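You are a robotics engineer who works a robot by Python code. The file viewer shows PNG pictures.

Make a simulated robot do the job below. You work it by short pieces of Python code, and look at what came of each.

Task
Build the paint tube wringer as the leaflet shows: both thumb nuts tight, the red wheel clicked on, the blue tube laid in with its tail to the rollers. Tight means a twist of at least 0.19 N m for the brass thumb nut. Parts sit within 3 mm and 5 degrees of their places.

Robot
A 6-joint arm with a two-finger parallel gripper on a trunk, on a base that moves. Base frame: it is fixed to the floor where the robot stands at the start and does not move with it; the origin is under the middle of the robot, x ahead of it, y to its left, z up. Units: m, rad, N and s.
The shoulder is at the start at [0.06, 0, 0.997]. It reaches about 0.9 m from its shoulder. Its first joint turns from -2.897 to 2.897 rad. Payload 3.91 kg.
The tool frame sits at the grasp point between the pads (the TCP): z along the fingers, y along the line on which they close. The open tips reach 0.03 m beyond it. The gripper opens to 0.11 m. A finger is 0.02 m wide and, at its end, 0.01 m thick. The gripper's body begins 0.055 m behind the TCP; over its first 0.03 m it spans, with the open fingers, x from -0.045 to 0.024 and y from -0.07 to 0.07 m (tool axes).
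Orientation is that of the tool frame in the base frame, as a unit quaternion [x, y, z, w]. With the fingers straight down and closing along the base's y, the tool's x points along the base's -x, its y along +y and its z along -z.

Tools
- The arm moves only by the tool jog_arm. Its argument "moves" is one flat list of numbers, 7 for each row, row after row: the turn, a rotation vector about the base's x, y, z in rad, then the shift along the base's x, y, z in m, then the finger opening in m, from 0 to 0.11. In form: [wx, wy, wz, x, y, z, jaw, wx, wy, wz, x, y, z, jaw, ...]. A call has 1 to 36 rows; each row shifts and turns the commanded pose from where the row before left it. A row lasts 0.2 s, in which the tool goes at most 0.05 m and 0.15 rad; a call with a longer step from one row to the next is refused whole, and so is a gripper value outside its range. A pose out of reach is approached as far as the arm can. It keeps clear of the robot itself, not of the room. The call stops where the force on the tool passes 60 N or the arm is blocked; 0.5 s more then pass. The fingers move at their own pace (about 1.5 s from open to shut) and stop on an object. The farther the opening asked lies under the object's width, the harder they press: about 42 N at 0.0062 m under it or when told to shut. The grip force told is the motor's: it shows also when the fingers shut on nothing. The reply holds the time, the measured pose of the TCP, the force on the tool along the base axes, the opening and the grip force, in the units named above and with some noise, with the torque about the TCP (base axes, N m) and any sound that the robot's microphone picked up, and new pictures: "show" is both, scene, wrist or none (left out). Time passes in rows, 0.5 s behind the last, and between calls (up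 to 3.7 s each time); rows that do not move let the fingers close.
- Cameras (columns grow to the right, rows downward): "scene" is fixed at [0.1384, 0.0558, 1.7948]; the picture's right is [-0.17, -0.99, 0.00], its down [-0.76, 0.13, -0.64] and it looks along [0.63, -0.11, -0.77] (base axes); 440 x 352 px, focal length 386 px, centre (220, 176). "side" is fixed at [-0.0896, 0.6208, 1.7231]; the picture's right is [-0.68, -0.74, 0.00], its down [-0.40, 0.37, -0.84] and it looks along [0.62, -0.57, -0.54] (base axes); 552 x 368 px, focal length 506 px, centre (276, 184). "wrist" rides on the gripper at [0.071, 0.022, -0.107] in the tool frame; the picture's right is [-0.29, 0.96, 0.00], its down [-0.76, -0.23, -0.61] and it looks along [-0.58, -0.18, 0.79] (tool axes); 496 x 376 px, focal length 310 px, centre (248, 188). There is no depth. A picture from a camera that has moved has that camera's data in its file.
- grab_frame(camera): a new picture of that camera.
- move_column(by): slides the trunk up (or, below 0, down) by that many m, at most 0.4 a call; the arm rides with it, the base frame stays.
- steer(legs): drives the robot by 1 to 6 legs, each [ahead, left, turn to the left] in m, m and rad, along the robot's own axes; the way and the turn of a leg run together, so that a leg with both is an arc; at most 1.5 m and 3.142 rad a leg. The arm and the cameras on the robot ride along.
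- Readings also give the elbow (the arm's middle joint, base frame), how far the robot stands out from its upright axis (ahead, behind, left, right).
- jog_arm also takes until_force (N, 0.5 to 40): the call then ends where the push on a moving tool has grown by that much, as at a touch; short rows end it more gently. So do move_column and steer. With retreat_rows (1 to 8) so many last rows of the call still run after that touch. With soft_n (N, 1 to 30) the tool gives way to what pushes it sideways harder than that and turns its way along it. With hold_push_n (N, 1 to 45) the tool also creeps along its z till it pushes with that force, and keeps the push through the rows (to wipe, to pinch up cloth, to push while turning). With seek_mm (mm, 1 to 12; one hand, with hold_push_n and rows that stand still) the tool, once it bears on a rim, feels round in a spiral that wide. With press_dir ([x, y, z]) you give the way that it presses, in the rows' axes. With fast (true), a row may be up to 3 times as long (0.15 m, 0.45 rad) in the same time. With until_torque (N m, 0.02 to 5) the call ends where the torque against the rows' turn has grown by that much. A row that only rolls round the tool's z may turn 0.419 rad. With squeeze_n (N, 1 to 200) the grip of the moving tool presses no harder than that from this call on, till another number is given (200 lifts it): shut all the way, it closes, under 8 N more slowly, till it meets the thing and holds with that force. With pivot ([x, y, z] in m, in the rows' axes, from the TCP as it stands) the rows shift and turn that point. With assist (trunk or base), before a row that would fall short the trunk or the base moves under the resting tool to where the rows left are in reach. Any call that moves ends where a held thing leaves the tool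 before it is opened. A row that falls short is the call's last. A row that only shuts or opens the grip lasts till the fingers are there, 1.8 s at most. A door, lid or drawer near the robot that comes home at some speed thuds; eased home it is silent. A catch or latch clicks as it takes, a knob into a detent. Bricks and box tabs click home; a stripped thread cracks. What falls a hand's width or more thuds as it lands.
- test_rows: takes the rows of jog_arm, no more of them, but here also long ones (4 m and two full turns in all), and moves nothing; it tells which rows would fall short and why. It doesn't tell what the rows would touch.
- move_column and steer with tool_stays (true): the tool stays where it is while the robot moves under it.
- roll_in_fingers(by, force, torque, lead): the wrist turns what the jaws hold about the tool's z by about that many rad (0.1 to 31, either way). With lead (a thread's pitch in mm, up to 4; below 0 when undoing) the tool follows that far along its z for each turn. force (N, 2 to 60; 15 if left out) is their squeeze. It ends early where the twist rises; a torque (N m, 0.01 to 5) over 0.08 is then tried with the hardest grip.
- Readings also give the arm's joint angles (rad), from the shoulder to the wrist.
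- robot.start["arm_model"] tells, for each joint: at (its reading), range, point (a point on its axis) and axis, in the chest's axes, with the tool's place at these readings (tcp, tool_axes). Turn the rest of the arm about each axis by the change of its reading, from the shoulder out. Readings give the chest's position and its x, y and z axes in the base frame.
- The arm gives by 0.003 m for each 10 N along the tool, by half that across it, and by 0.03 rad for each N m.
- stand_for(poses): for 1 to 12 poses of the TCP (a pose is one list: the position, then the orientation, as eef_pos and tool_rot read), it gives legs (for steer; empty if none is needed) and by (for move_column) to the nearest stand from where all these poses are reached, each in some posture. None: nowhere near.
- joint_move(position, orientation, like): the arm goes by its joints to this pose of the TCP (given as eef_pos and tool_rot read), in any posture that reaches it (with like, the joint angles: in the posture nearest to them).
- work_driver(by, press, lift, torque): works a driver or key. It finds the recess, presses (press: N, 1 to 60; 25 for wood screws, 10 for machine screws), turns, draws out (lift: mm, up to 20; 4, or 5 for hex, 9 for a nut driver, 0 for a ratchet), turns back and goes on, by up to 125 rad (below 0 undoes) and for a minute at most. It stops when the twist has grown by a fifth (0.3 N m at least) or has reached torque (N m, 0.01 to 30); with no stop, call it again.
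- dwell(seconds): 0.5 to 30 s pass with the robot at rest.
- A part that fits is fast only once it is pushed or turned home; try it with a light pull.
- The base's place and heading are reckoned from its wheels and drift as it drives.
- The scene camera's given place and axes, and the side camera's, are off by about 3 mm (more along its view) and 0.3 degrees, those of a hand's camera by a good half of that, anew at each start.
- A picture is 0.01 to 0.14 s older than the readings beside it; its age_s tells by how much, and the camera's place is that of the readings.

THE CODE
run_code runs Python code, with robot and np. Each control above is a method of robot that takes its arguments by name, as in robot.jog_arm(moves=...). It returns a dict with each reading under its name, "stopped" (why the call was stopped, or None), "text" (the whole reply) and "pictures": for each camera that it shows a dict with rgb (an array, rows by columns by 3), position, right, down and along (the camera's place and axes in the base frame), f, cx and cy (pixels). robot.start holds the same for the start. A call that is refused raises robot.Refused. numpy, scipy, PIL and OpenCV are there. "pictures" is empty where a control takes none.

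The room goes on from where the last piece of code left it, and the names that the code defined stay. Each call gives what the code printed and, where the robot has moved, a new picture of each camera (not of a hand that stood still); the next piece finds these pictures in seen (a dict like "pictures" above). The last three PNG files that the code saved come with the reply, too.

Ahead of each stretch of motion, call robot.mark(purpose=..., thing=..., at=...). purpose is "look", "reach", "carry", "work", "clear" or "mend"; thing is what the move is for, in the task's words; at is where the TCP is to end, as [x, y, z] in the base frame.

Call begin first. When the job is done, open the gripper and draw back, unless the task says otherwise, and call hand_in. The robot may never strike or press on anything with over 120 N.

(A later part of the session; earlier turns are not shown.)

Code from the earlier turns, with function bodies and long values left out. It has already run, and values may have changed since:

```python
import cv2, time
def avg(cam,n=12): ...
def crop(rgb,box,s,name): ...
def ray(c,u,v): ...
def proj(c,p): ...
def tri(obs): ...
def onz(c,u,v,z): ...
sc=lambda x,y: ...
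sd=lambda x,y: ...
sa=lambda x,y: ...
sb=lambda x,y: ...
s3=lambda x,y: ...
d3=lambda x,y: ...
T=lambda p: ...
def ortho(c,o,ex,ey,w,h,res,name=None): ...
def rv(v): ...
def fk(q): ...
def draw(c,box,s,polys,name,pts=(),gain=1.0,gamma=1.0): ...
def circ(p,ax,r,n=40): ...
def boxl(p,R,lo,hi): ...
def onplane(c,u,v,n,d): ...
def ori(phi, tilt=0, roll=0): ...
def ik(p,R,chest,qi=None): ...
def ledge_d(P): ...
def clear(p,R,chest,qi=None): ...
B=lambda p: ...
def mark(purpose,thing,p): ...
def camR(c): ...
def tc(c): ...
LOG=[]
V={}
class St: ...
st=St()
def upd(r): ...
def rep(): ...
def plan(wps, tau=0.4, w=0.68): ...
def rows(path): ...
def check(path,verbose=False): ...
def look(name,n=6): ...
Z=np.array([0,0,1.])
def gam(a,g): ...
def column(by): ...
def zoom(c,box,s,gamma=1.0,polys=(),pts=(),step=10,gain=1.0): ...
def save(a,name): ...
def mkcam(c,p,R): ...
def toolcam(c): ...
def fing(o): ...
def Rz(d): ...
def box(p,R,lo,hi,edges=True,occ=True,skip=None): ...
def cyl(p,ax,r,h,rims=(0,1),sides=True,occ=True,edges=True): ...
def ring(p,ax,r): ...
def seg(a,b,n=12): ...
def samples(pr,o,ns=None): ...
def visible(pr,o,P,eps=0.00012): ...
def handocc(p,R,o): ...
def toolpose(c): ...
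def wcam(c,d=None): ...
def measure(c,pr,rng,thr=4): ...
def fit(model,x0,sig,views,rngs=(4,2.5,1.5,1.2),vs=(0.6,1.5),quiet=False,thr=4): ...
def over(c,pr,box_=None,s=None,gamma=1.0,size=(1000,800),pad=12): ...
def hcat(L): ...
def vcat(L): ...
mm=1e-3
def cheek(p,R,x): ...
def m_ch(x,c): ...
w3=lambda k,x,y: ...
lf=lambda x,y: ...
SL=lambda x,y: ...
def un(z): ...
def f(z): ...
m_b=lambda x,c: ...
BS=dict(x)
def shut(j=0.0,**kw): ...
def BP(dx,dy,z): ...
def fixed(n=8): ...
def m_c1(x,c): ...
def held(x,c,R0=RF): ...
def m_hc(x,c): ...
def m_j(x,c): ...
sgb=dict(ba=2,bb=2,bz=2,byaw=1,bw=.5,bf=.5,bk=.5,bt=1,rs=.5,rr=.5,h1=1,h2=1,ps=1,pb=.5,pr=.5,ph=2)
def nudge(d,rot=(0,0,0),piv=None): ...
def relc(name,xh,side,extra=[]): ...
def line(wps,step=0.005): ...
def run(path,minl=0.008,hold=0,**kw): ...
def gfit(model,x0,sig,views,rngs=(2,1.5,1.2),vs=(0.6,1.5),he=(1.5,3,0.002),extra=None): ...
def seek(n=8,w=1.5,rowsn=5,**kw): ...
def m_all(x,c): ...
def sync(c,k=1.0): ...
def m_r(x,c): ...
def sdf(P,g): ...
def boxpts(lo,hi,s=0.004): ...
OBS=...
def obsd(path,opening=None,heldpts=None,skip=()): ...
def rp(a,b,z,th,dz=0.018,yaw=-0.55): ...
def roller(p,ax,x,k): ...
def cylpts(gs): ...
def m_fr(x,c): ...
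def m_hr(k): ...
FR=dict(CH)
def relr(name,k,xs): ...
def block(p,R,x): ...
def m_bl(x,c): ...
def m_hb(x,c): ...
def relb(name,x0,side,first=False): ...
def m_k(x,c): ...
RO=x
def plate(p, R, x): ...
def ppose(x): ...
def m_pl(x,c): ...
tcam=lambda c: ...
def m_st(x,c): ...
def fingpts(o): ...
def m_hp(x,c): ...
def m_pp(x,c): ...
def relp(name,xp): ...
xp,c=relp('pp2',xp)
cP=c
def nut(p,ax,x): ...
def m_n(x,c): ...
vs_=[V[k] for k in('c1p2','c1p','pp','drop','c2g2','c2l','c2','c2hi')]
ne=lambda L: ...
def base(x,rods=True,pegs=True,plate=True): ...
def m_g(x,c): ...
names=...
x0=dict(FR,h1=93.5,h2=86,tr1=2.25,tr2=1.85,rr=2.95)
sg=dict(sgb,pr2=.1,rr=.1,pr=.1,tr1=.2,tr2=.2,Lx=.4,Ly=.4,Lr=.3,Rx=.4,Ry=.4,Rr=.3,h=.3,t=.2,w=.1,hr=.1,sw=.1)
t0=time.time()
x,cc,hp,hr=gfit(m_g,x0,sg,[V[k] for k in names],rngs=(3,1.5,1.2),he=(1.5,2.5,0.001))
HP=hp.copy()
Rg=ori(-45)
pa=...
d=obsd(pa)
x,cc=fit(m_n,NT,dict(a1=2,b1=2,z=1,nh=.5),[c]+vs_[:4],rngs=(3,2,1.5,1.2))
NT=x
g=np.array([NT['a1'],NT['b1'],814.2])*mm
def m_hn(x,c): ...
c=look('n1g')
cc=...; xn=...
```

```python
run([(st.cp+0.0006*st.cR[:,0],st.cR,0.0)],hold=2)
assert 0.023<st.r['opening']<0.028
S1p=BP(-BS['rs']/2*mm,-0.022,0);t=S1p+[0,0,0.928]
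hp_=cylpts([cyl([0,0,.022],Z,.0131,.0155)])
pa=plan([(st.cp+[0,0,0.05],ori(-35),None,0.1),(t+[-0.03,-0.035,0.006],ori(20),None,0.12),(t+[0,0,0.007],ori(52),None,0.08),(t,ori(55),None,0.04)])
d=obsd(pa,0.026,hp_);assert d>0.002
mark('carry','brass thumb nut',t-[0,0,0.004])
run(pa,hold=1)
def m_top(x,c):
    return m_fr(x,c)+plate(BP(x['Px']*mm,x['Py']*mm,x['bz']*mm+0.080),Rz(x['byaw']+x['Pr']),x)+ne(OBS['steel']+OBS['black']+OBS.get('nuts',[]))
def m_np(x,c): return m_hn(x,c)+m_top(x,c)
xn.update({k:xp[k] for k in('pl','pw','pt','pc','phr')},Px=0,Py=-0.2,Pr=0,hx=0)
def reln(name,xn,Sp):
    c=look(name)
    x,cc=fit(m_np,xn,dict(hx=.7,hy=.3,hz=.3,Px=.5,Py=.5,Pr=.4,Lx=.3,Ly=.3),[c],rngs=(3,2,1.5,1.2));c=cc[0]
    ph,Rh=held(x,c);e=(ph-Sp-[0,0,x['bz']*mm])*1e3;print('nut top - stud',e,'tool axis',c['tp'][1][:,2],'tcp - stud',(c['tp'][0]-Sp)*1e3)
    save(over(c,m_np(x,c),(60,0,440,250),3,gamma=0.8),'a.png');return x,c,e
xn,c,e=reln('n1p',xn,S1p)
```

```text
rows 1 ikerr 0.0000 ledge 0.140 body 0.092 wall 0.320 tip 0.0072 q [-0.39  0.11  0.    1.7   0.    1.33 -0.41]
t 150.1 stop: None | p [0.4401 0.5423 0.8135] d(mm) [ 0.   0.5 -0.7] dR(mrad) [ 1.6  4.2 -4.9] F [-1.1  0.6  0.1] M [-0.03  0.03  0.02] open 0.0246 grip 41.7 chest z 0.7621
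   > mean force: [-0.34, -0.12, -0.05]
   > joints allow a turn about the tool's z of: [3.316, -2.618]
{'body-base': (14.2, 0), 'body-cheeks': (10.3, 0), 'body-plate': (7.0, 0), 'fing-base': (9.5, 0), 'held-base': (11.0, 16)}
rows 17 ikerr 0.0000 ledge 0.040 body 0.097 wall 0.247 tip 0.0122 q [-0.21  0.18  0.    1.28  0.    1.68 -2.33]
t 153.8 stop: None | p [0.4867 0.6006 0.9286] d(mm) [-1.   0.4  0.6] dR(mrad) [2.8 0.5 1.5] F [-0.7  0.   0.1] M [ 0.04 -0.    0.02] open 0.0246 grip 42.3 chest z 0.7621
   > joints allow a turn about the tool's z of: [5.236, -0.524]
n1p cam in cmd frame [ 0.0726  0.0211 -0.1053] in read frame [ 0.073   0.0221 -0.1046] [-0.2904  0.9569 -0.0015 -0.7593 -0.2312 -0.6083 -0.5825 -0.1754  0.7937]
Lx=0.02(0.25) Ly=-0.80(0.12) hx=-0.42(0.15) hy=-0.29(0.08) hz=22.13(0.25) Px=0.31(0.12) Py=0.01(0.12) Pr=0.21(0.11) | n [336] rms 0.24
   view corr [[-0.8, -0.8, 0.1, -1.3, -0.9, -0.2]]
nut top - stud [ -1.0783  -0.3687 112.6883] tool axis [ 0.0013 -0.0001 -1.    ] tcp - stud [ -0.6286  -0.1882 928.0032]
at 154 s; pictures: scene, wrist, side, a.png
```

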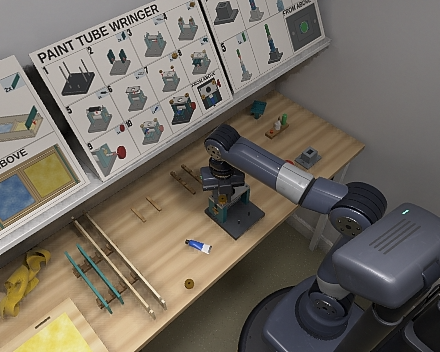

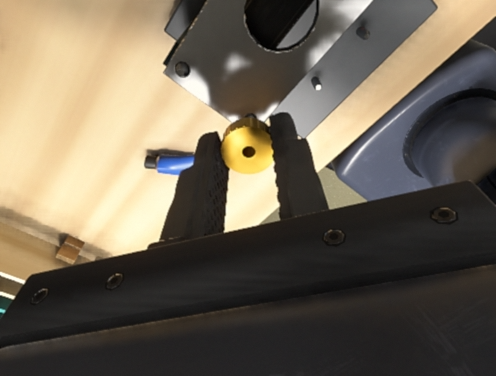

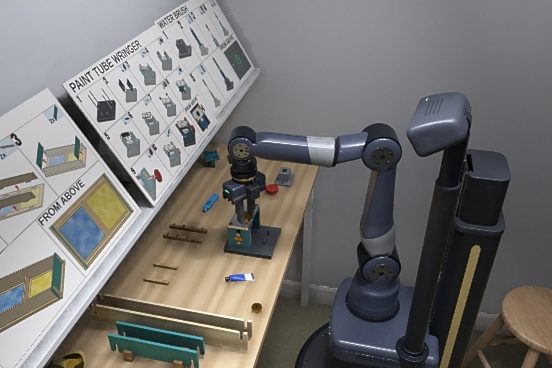

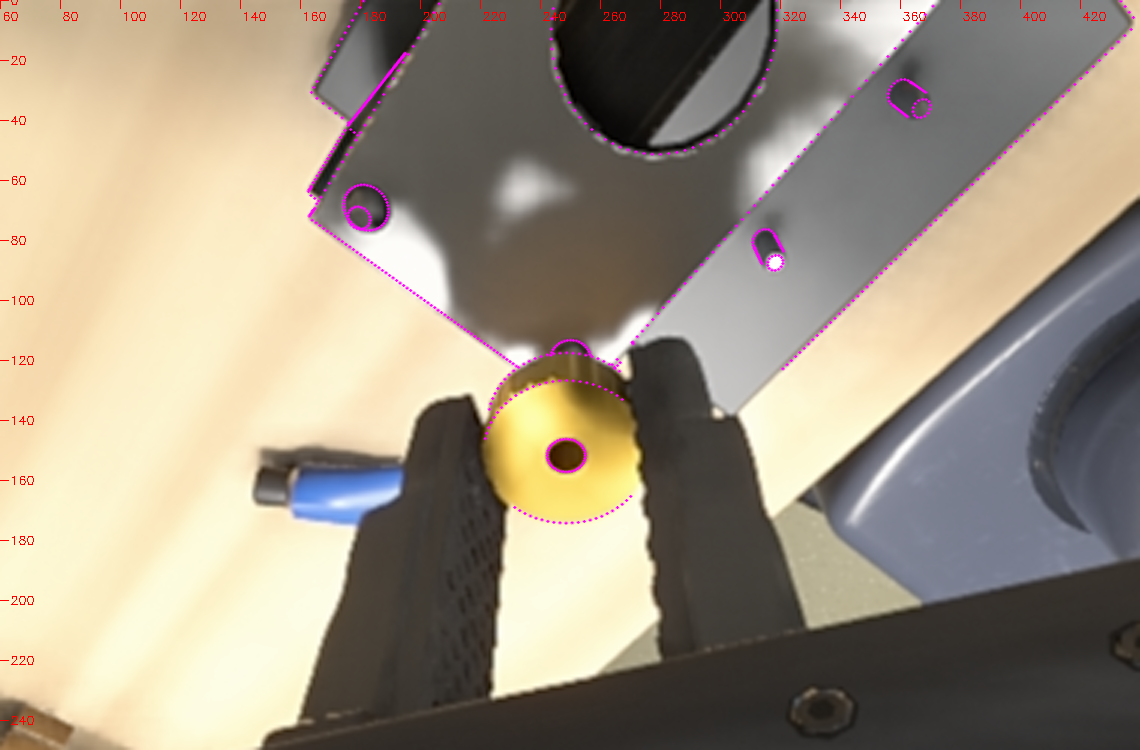

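```python
p,R=nudge([0.9,0.3,-1.0])
run(line([(p,R),(p-[0,0,0.011],R)],0.001),until_force=3)
xn,c,e=reln('n1p2',xn,S1p)
a,b=fixed();save(hcat([zoom(a,(205,170,245,215),14,0.7),zoom(b,(228,195,268,240),14,0.7)]),'b.png')
```

```text
rows 14 ikerr 0.0000 ledge 0.040 body 0.194 wall 0.246 tip 0.1090 q [-0.21  0.18  0.    1.32  0.    1.65 -2.33]
t 157.0 stop: None | p [0.4882 0.6011 0.9159] d(mm) [-0.4  0.6 -0.1] dR(mrad) [ 2.8  0.5 -0.5] F [-0.1  0.3 -0.9] M [-0.   -0.02  0.04] open 0.0246 grip 42.1 chest z 0.7621
   > joints allow a turn about the tool's z of: [5.236, -0.524]
n1p2 cam in cmd frame [ 0.0721  0.0225 -0.1054] in read frame [ 0.072   0.0229 -0.1054] [-0.2931  0.9561 -0.0006 -0.7589 -0.233  -0.6081 -0.5816 -0.1777  0.7939]
Lx=0.15(0.25) Ly=-1.05(0.10) hx=-0.34(0.14) hy=-0.32(0.08) hz=22.09(0.25) Px=0.48(0.13) Py=-0.11(0.12) Pr=0.26(0.11) | n [328] rms 0.22
   view corr [[-1.0, -0.6, 0.2, -1.1, -0.4, 0.1]]
nut top - stud [  0.269   -0.2175 100.5239] tool axis [ 0.0006  0.0006 -1.    ] tcp - stud [  0.7148  -0.1376 915.7985]
at 157 s; pictures: scene, wrist, side, a.png, b.png
```

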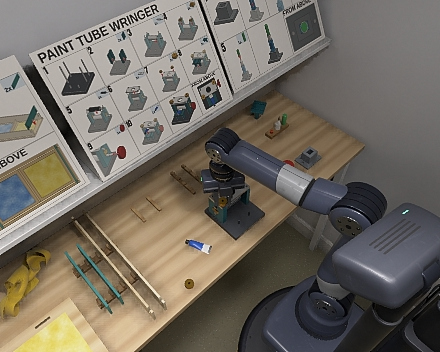

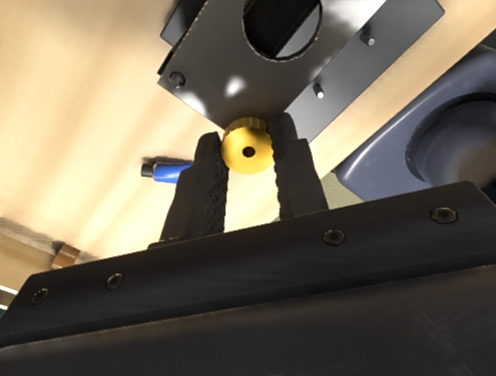

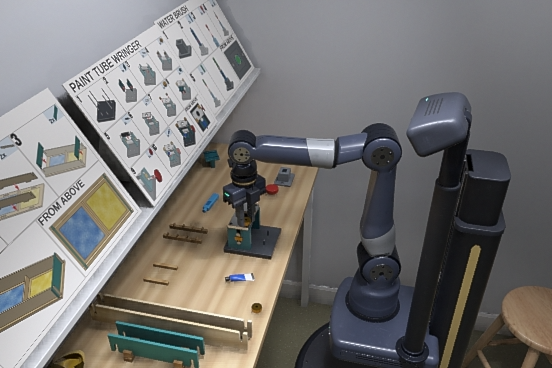

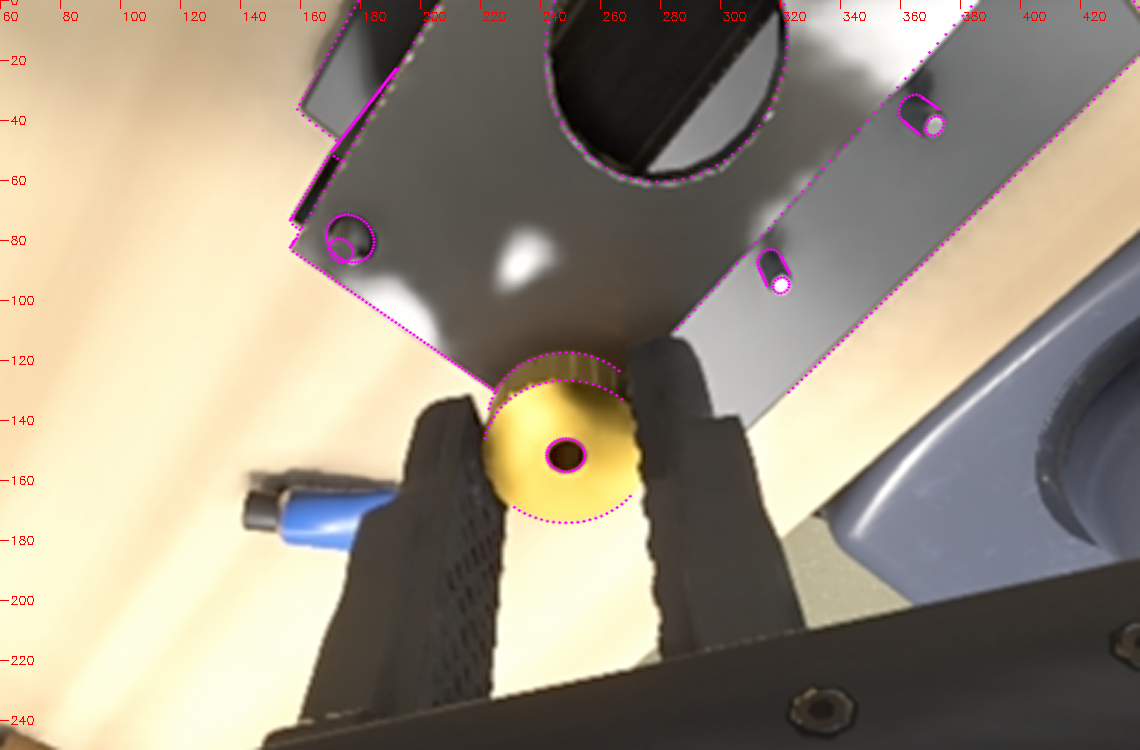

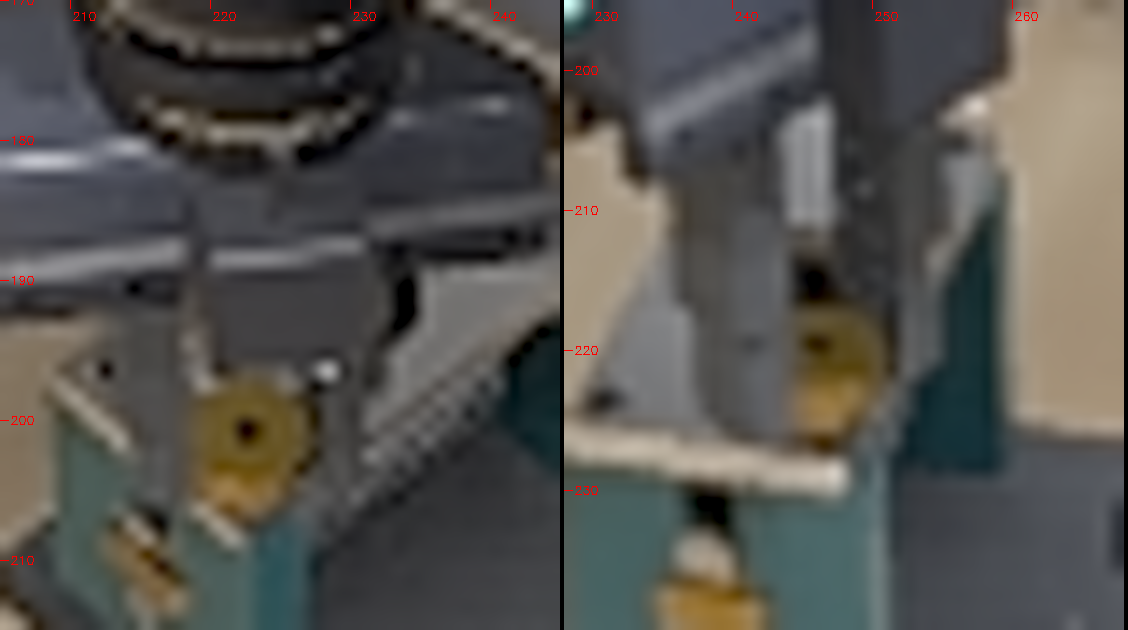

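```python
p,R=nudge([-0.25,0.1,-0.5])
run(line([(p,R),(p-[0,0,0.007],R)],0.001),until_force=3)
xn,c,e=reln('n1p3',xn,S1p)
```

```text
rows 9 ikerr 0.0000 ledge 0.047 body 0.187 wall 0.246 tip 0.1015 q [-0.21  0.18  0.    1.34  0.    1.62 -2.33]
t 158.6 stop: stopped in row 6: the force on the tool changed by as much as was asked; the commanded pose now lies on the row's line, as far along as the tool got | p [0.4881 0.6005 0.9133] d(mm) [-0.3 -0.  -0. ] dR(mrad) [ 1.6 -1.1 -0.5] F [ 1.6 -1.4  1. ] M [-0.07 -0.04 -0.01] open 0.0246 grip 42.4 chest z 0.7621
   > joints allow a turn about the tool's z of: [5.236, -0.524]
   > stopped in row 6: the force on the tool changed by as much as was asked; the commanded pose now lies on the row's line, as far along as the tool got
n1p3 cam in cmd frame [ 0.0707  0.0215 -0.1072] in read frame [ 0.0711  0.0216 -0.1071] [-0.2927  0.9562 -0.0018 -0.7583 -0.2334 -0.6087 -0.5824 -0.1769  0.7934]
Lx=0.31(0.20) Ly=-1.07(0.11) hx=-0.18(0.14) hy=-0.27(0.08) hz=21.99(0.25) Px=0.32(0.14) Py=-0.22(0.12) Pr=0.19(0.10) | n [330] rms 0.24
   view corr [[-0.4, -0.6, -0.4, -0.7, -0.9, 0.4]]
nut top - stud [ 0.0344 -0.6236 98.2852] tool axis [ 0.002  -0.0004 -1.    ] tcp - stud [  0.3119  -0.627  913.4568]
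at 159 s; pictures: scene, wrist, side, a.png
```

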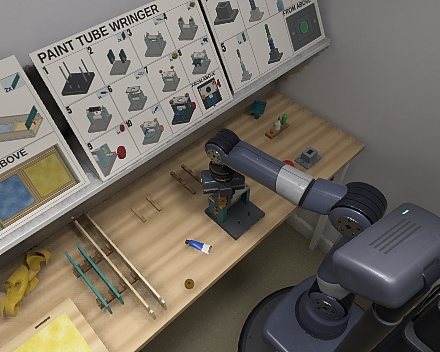

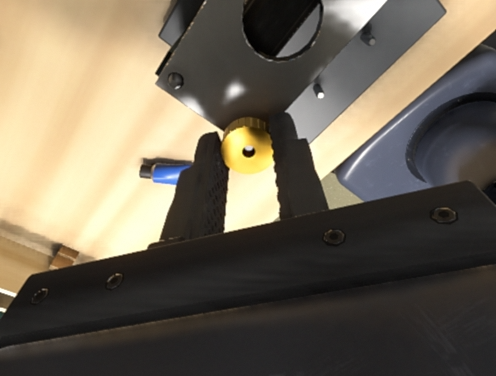

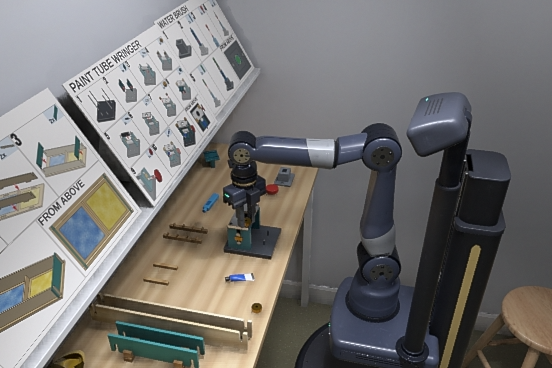

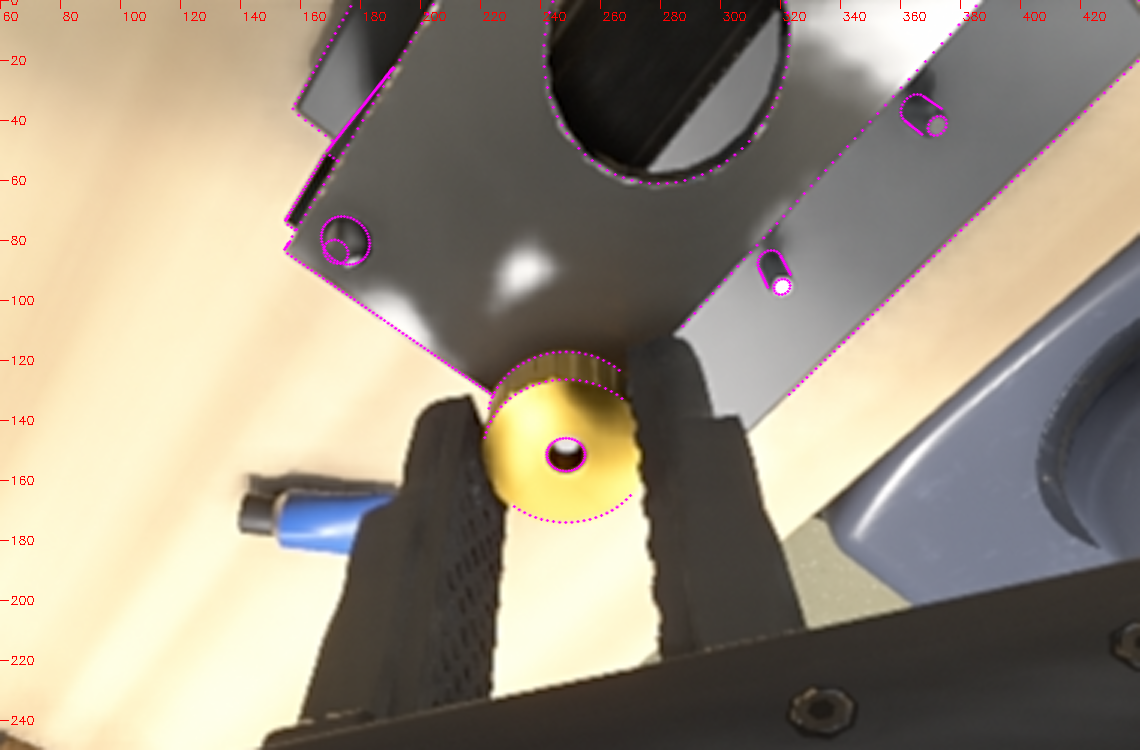

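```python
mark('work','brass thumb nut',S1p+[0,0,0.9105])
def roll(**kw):
    r=robot.roll_in_fingers(**kw);upd(r);rep();st.cp=st.p.copy();st.cR=st.R.copy();st.jaw=r['opening'];LOG.append((st.cp.copy(),st.cR.copy(),r));print('phi',np.degrees(np.arctan2(st.R[1,0],st.R[0,0])));return r
roll(by=26,force=15,torque=0.3,lead=1.0)
xn,c,e=reln('n1t',xn,S1p)
```

```text
t 214.6 stop: None | p [0.4899 0.5994 0.9105] d(mm) [ 1.5 -1.1 -2.8] dR(mrad) [   4.   -11.9 2263.1] F [-0.2 -0.7  0.3] M [0. 0. 0.] open 0.0383 grip 0.0 chest z 0.7621
   > mean force: [-0.14, 0.68, 0.06]
   > fingers rolled: 26.005
   > strokes: 9
phi -175.33252672775177
n1t cam in cmd frame [ 0.0725  0.0213 -0.1068] in read frame [ 0.0725  0.0213 -0.1068] [-0.289   0.9573 -0.0012 -0.7601 -0.2303 -0.6077 -0.582  -0.1747  0.7943]
Lx=-0.27(0.09) Ly=-0.58(0.10) hx=0.71(0.13) hy=0.37(0.06) hz=22.53(0.25) Px=-0.56(0.12) Py=-0.11(0.13) Pr=0.04(0.12) | n [550] rms 0.27
   view corr [[-0.6, -0.3, -0.7, 0.4, 1.8, -0.7]]
nut top - stud [ 0.08   -0.0281 94.472 ] tool axis [-0.0014  0.011  -0.9999] tcp - stud [  0.853   -0.5905 910.1855]
at 215 s; pictures: scene, wrist, side, a.png
```

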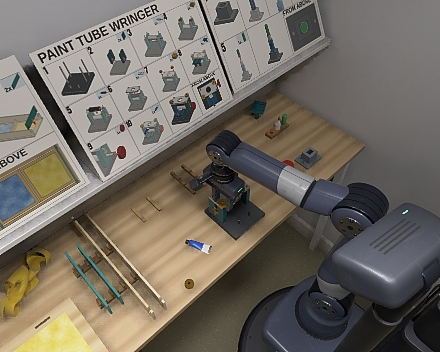

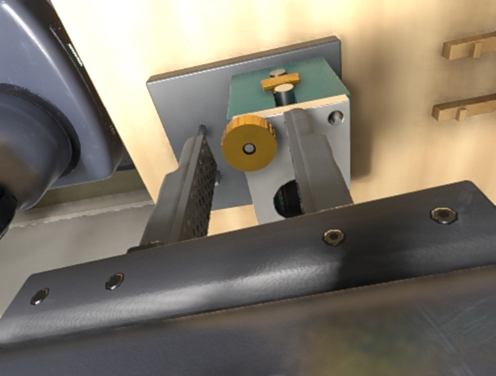

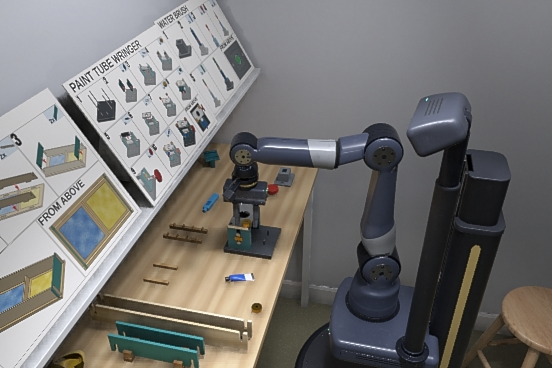

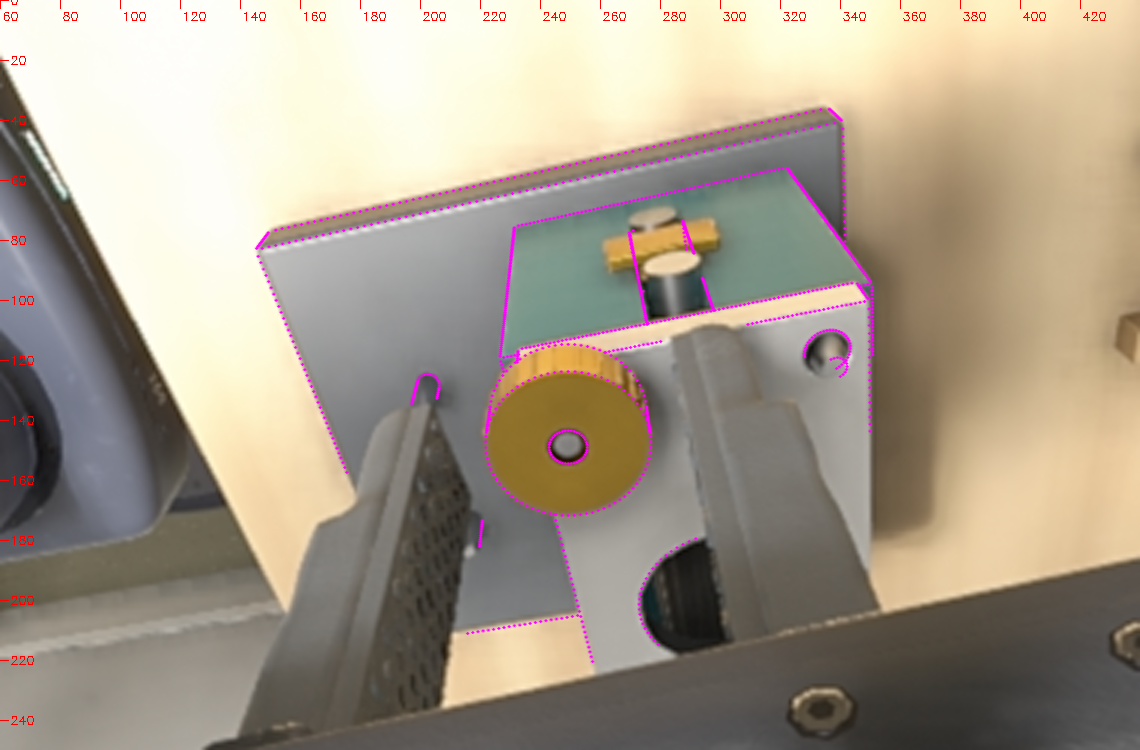

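```python
roll(by=13,force=15,torque=0.3,lead=1.0)
print(st.r['text'])
xn,c,e=reln('n1t2',xn,S1p)
```

```text
t 238.7 stop: the twist at the wrist rose to the torque asked for | p [0.4868 0.5996 0.9113] d(mm) [-3.1  0.2  0.8] dR(mrad) [   0.3  -32.2 2222.8] F [ 0.6  0.1 -0.1] M [-0.01 -0.01 -0.03] open 0.037 grip 0.1 chest z 0.7621
   > mean force: [0.25, 0.76, 0.59]
   > fingers rolled: 4.067
   > strokes: 4
   > stopped: the twist at the wrist rose to the torque asked for
phi -47.96013188583044
clock: 238.7
eef_pos: [0.7693, -0.0683, 0.9113]
tool_rot: [-0.616, 0.788, -0.002, 0.009]
force: [0.4, -0.4, -0.1]
mean force: [0.25, 0.76, 0.59]
torque: [-0.01, 0.0, -0.03]
opening: 0.037
grip_force: 0.1
joint angles: [-0.222, 0.169, 0.0, 1.34, -0.003, 1.616, -0.529]
elbow: [0.5322, -0.3152, 1.1284]
trunk travel left (down, up): [-0.202, 0.388]
robot x, y, heading: [0.4594, -0.3682, 0.58]
stands out: [0.479, 0.296, 0.296, 0.296]
chest position: [0.4592, -0.3663, 0.7621]
chest axes: [[0.8378, 0.5459, -0.0003], [-0.5459, 0.8378, -0.0006], [0.0, 0.0007, 1.0]]
fingers rolled: 4.067
strokes: 4
stopped: the twist at the wrist rose to the torque asked for
n1t2 cam in cmd frame [ 0.0715  0.0202 -0.105 ] in read frame [ 0.0715  0.0202 -0.105 ] [-0.2908  0.9567 -0.0025 -0.7594 -0.2325 -0.6077 -0.5819 -0.1748  0.7941]
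Lx=-0.08(0.08) Ly=-0.12(0.13) hx=0.66(0.14) hy=-0.50(0.06) hz=22.66(0.24) Px=0.03(0.08) Py=-0.44(0.09) Pr=-0.00(0.08) | n [564] rms 0.25
   view corr [[0.0, -0.1, -0.2, 0.9, 2.2, 0.7]]
nut top - stud [ 0.0537 -0.5146 94.7698] tool axis [-0.0001  0.0179 -0.9998] tcp - stud [ -0.7528  -0.7611 910.6107]
at 239 s; pictures: scene, wrist, side, a.png
```

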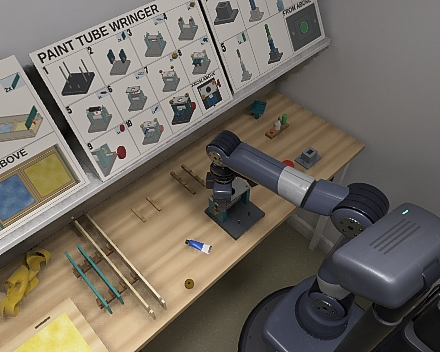

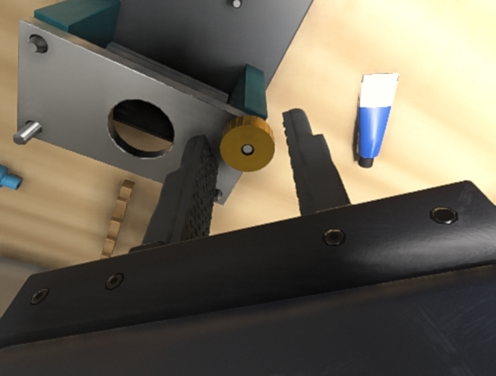

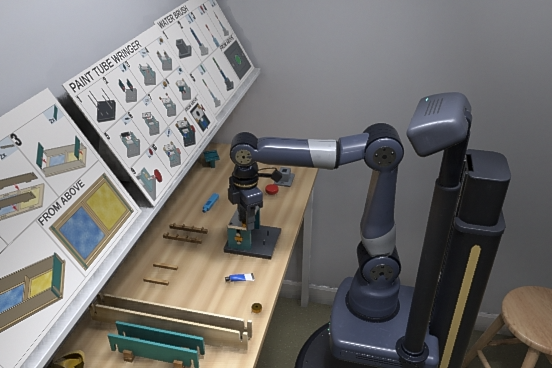

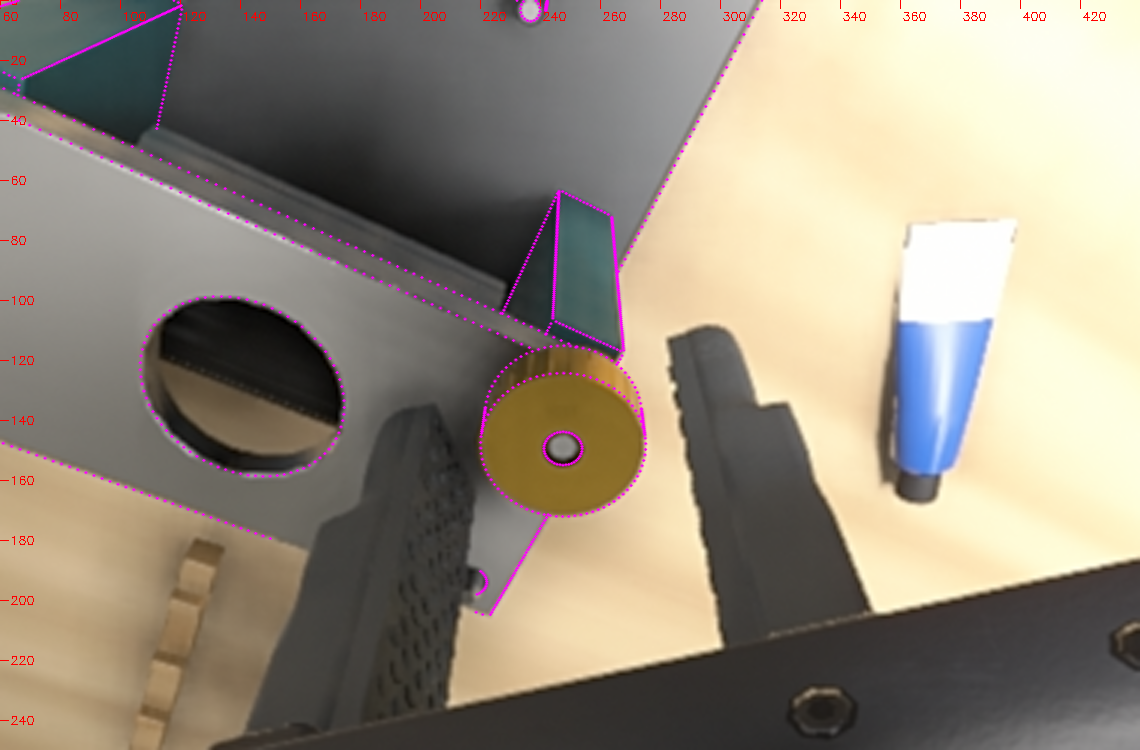

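```python
sync(c,0.8)
OBS['nuts']=[cyl(S1p+[0,0,0.8732],Z,.0131,.015)]
g=np.array([NT['a2']+0.2,NT['b2']-0.3,814.4])*mm;Rg=ori(-48)
pa=plan([(st.cp+[0,0,0.025],None,0.039,0.1),([0.44,0.58,0.935],Rg,None,0.18),(g+[0.01,0.004,0.055],Rg,None,0.18),(g+[0,0,0.02],Rg,None,0.1)])
d=obsd(pa);assert d>0.003
mark('reach','second brass thumb nut',g)
run(pa)
c=look('n2a');c['nuts']=[2]
x,cc=fit(m_n,NT,dict(a2=2,b2=2,z=.5),[c]+vs_[4:7],rngs=(3,2,1.5,1.2));NT=x
sync(cc[0],0.9)
g=np.array([NT['a2'],NT['b2'],814.4])*mm
run(plan([(g,Rg,None,0.05)]))
c=look('n2g')
xn,cc=fit(m_hn,dict(xn,hx=0,hy=0,hz=22),dict(hx=1,hy=1,hz=.4),[c],rngs=(3,1.5,1.2))
save(over(cc[0],m_hn(xn,cc[0]),size=(700,700),pad=25),'a.png')
```

```text
sync [ 0.2047 -0.2068 -0.6893] [-0.3686  2.8692  0.4742]
{'fing-base': (14.4, 1), 'fing-plate': (10.3, 0), 'fing-nuts': (4.9, 0)}
rows 12 ikerr 0.0000 ledge 0.075 body 0.112 wall 0.265 tip 0.0274 q [-0.79  0.28  0.    1.45  0.    1.42  0.05]
t 241.6 stop: None | p [0.2813 0.5191 0.8341] d(mm) [-0.3 -0.1 -0.3] dR(mrad) [ 2.   0.1 -2.2] F [-0.9 -0.7 -0.3] M [ 0.02 -0.   -0.01] open 0.037 grip 0.0 chest z 0.7621
   > joints allow a turn about the tool's z of: [2.967, -2.967]
n2a cam in cmd frame [ 0.0717  0.0208 -0.1075] in read frame [ 0.0718  0.0202 -0.1079] [-0.2898  0.9572 -0.0001 -0.76   -0.23   -0.6079 -0.5818 -0.1761  0.794 ]
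a2=281.71(0.32) b2=519.10(0.31) z=792.39(0.32) | n [86, 92, 88, 75] rms 0.22
   view corr [[-0.1, -0.2, -0.1, -0.0, -0.0, 0.0], [0.3, -0.3, 0.1, -0.2, -0.0, 0.1], [-0.1, 0.0, 0.0, -0.1, 0.1, -0.0], [-0.2, 0.5, 0.2, 0.4, 0.1, 0.1]]
sync [-0.0872 -0.5352  0.4755] [ 0.4415 -0.3856 -0.7518]
rows 5 ikerr 0.0000 ledge 0.153 body 0.092 wall 0.344 tip 0.0074 q [-0.79  0.29  0.    1.49  0.    1.36  0.04]
t 242.8 stop: None | p [0.2818 0.5185 0.8147] d(mm) [ 0.1 -0.6  0.3] dR(mrad) [2.  0.1 0.6] F [ 0.6  0.7 -0.6] M [ 0.04 -0.05 -0.04] open 0.037 grip 0.1 chest z 0.7621
   > joints allow a turn about the tool's z of: [2.967, -2.967]
n2g cam in cmd frame [ 0.0728  0.0218 -0.1058] in read frame [ 0.0722  0.0213 -0.1056] [-0.2904  0.9569 -0.0003 -0.76   -0.2309 -0.6076 -0.5814 -0.1762  0.7942]
hx=0.45(0.16) hy=-0.28(0.07) hz=22.28(0.28) | n [90] rms 0.17
   view corr [[0.0, -0.0, 0.0, 0.0, -0.0, -0.0]]
at 243 s; pictures: scene, wrist, side, a.png
```

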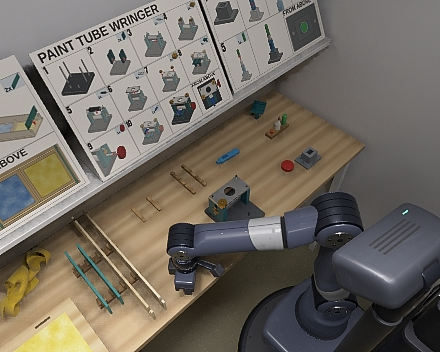

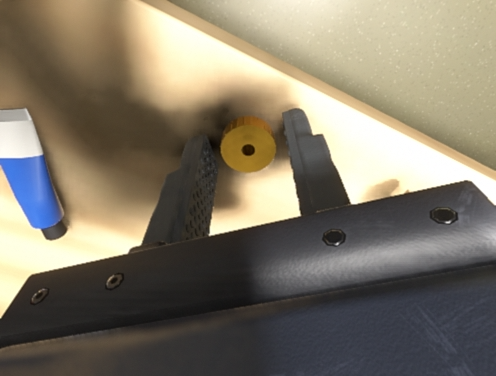

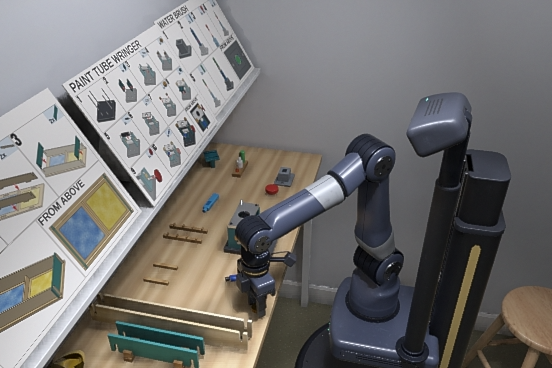

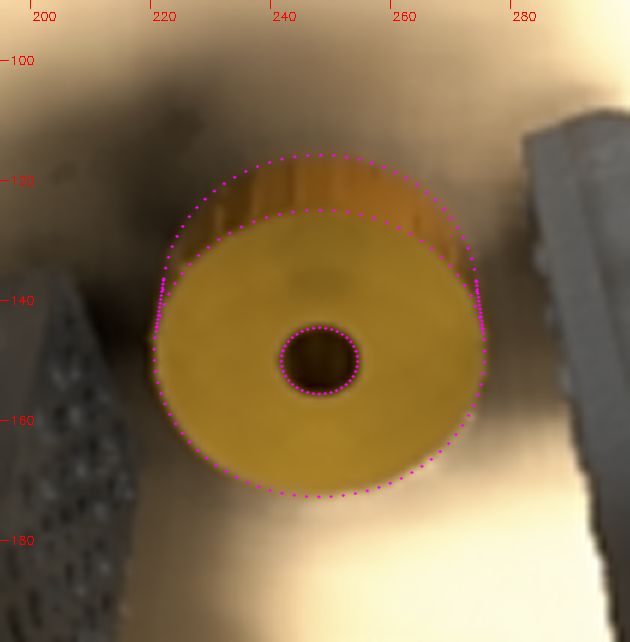

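```python
run([(st.cp+0.0002*st.cR[:,0],st.cR,0.0)],hold=2)
assert 0.023<st.r['opening']<0.028
S2p=BP(BS['rs']/2*mm,0.022,0);t=S2p+[0,0,0.928]
for ph_ in range(-250,70,45): print(ph_,np.round(clear(t-[0,0,.013],ori(ph_),st.chest)[2],3),end='; ')
pa=plan([(st.cp+[0.004,0.002,0.035],None,None,0.1),([0.42,0.57,0.937],ori(-55),None,0.2),(t+[-0.012,-0.005,0.009],ori(-65),None,0.18),(t,ori(-65),None,0.04)])
d=obsd(pa,0.026,hp_);assert d>0.002
mark('carry','second brass thumb nut',t-[0,0,0.0145])
run(pa,hold=1)
xn,c,e=reln('n2p',xn,S2p)
```

```text
rows 1 ikerr 0.0000 ledge 0.158 body 0.092 wall 0.344 tip 0.0074 q [-0.79  0.29  0.    1.49  0.    1.36  0.04]
t 243.8 stop: None | p [0.2827 0.5206 0.8137] d(mm) [ 0.9  1.7 -0.7] dR(mrad) [ 2.   0.1 -2.2] F [-0.1  0.6  0.1] M [-0.02 -0.01 -0.02] open 0.0247 grip 41.8 chest z 0.7621
   > mean force: [0.37, -0.26, 0.16]
   > joints allow a turn about the tool's z of: [2.967, -2.967]
-250 0.021; -205 0.023; -160 0.03; -115 0.03; -70 0.03; -25 0.03; 20 0.03; 65 0.022; {'fing-base': (13.8, 13), 'held-base': (9.6, 12), 'held-nuts': (11.3, 8)}
rows 15 ikerr 0.0000 ledge 0.030 body 0.097 wall 0.227 tip 0.0124 q [ 0.05  0.28  0.    1.17  0.    1.7  -0.5 ]
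t 247.4 stop: None | p [0.5884 0.6436 0.9281] d(mm) [0.1 0.4 0.1] dR(mrad) [-1.7  4.1  1.4] F [ 0.2 -0.6 -0.6] M [-0.02 -0.01 -0.01] open 0.0247 grip 42.5 chest z 0.7621
   > joints allow a turn about the tool's z of: [3.491, -2.443]
n2p cam in cmd frame [ 0.0716  0.0187 -0.1051] in read frame [ 0.0719  0.0195 -0.1049] [-0.2876  0.9578 -0.0048 -0.7591 -0.231  -0.6086 -0.5839 -0.1714  0.7935]
Lx=0.05(0.15) Ly=-0.16(0.12) hx=0.48(0.14) hy=-0.17(0.09) hz=22.28(0.25) Px=0.19(0.07) Py=-0.05(0.07) Pr=0.07(0.07) | n [570] rms 0.26
   view corr [[-0.4, 0.6, -0.1, 0.2, 0.6, 0.8]]
nut top - stud [  0.4244   0.5797 112.0702] tool axis [-0.0048 -0.0012 -1.    ] tcp - stud [  0.1723   0.9741 927.5326]
at 247 s; pictures: scene, wrist, side, a.png
```

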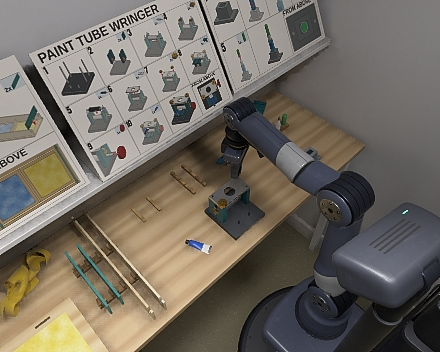

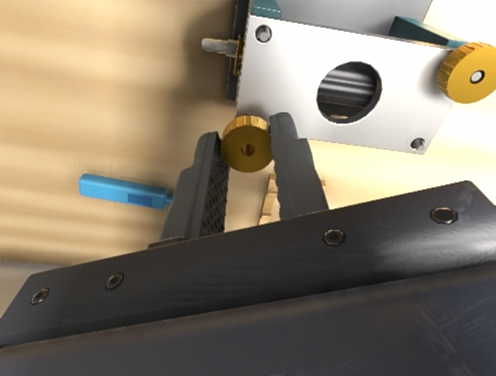

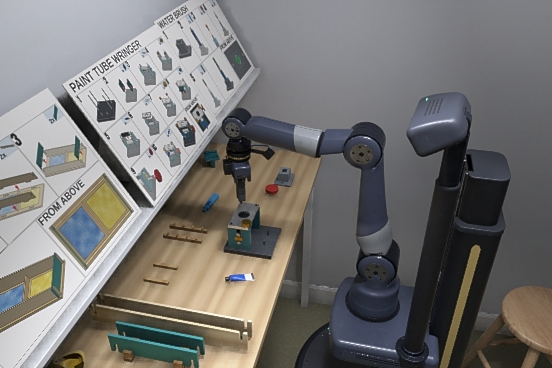

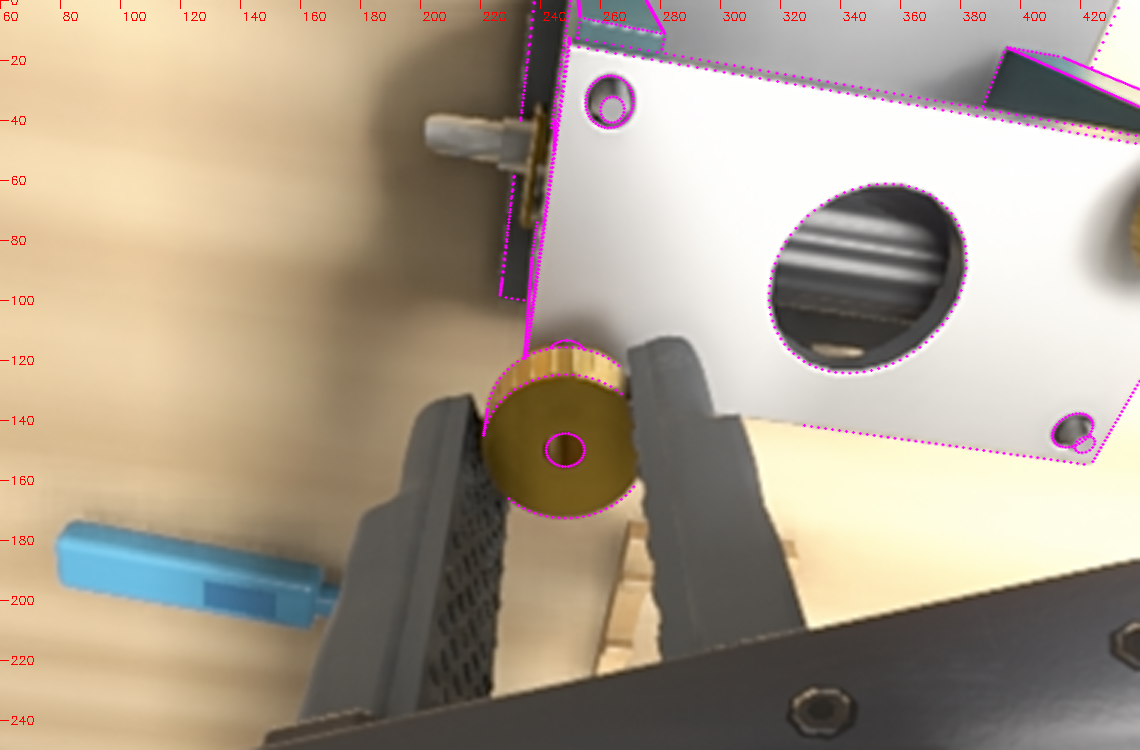

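```python
p,R=nudge([-0.4,-0.45,-1.0],[0,-0.15,0],[0,0,30])
run(line([(p,R),(p-[0,0,0.018],R)],0.002),until_force=3)
xn,c,e=reln('n2p2',xn,S2p)
```

```text
rows 11 ikerr 0.0000 ledge 0.030 body 0.187 wall 0.228 tip 0.1020 q [ 0.05  0.28  0.    1.22 -0.    1.64 -0.5 ]
t 249.8 stop: stopped in row 10: the force on the tool changed by as much as was asked; the commanded pose now lies on the row's line, as far along as the tool got | p [0.5879 0.6443 0.915 ] d(mm) [ 0.   1.6 -0. ] dR(mrad) [-1.7  6.8  1.4] F [-2.  -0.7  0.3] M [-0.06  0.03  0.  ] open 0.0247 grip 41.8 chest z 0.7621
   > joints allow a turn about the tool's z of: [3.491, -2.443]
   > stopped in row 10: the force on the tool changed by as much as was asked; the commanded pose now lies on the row's line, as far along as the tool got
n2p2 cam in cmd frame [ 0.0715  0.018  -0.1055] in read frame [ 0.0727  0.0195 -0.1054] [-0.2874  0.9578 -0.0076 -0.7589 -0.2325 -0.6085 -0.5846 -0.1692  0.7937]
Lx=0.06(0.14) Ly=-0.15(0.11) hx=0.55(0.14) hy=-0.25(0.09) hz=22.33(0.26) Px=0.08(0.07) Py=-0.04(0.07) Pr=0.09(0.07) | n [569] rms 0.26
   view corr [[-0.8, 0.1, -0.4, -0.5, 1.3, 1.2]]
nut top - stud [-0.2132  0.3024 98.7644] tool axis [-0.0056 -0.0021 -1.    ] tcp - stud [ -0.5511   0.7385 914.2822]
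at 250 s; pictures: scene, wrist, side, a.png
```

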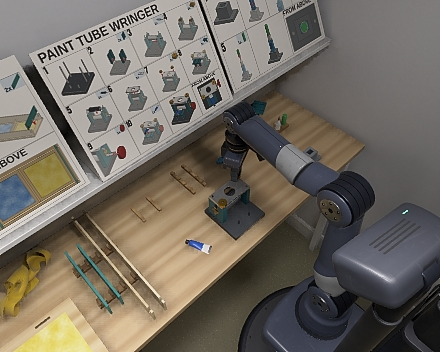

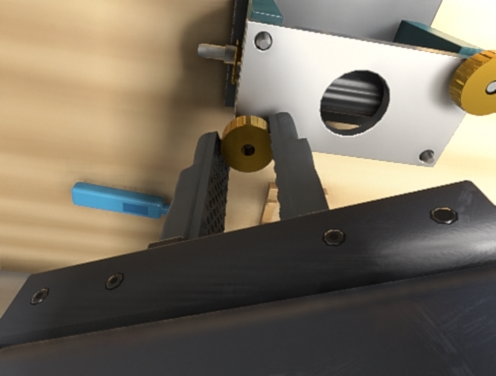

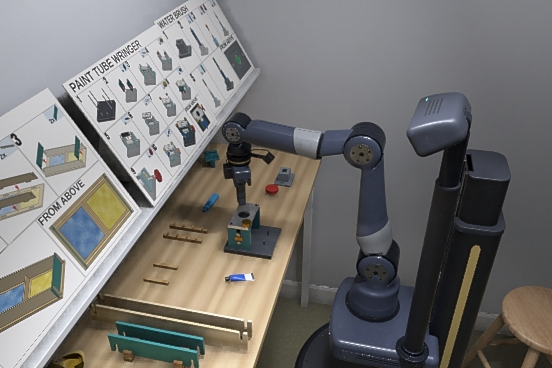

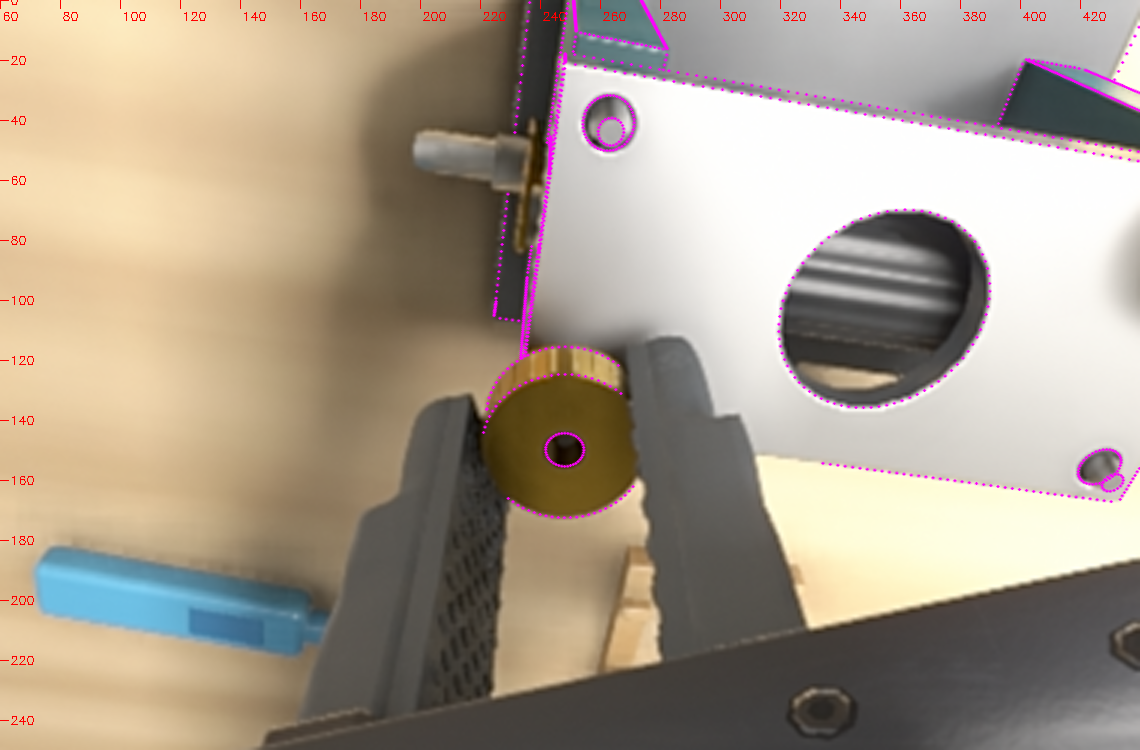

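```python
mark('work','second brass thumb nut',S2p+[0,0,0.9105])
roll(by=31,force=15,torque=0.3,lead=1.0)
xn,c,e=reln('n2t',xn,S2p)
```

```text
t 322.7 stop: the twist at the wrist rose to the torque asked for | p [0.5878 0.6434 0.9093] d(mm) [-0.1  0.7 -5.7] dR(mrad) [  -3.2    0.8 -771.1] F [ 0.3  0.5 -1.5] M [-0.01 -0.03  0.03] open 0.0393 grip 0.0 chest z 0.7621
   > mean force: [0.07, 0.38, 0.5]
   > fingers rolled: 26.861
   > strokes: 12
   > stopped: the twist at the wrist rose to the torque asked for
phi -109.17803948483972
n2t cam in cmd frame [ 0.0705  0.02   -0.1073] in read frame [ 0.0705  0.02   -0.1073] [-0.2905  0.9568  0.0018 -0.7608 -0.2298 -0.6071 -0.5805 -0.1777  0.7947]
Lx=0.06(0.30) Ly=-0.15(0.30) hx=0.10(0.14) hy=0.09(0.06) hz=22.17(0.24) Px=0.08(0.08) Py=-0.01(0.07) Pr=-0.00(0.07) | n [362] rms 0.27
   view corr [[0.4, 0.2, -0.2, -1.1, 0.7, 0.4]]
nut top - stud [ 0.1105  0.3163 94.3558] tool axis [-0.0006 -0.0072 -1.    ] tcp - stud [  0.2416   0.5456 909.71  ]
at 323 s; pictures: scene, wrist, side, a.png
```

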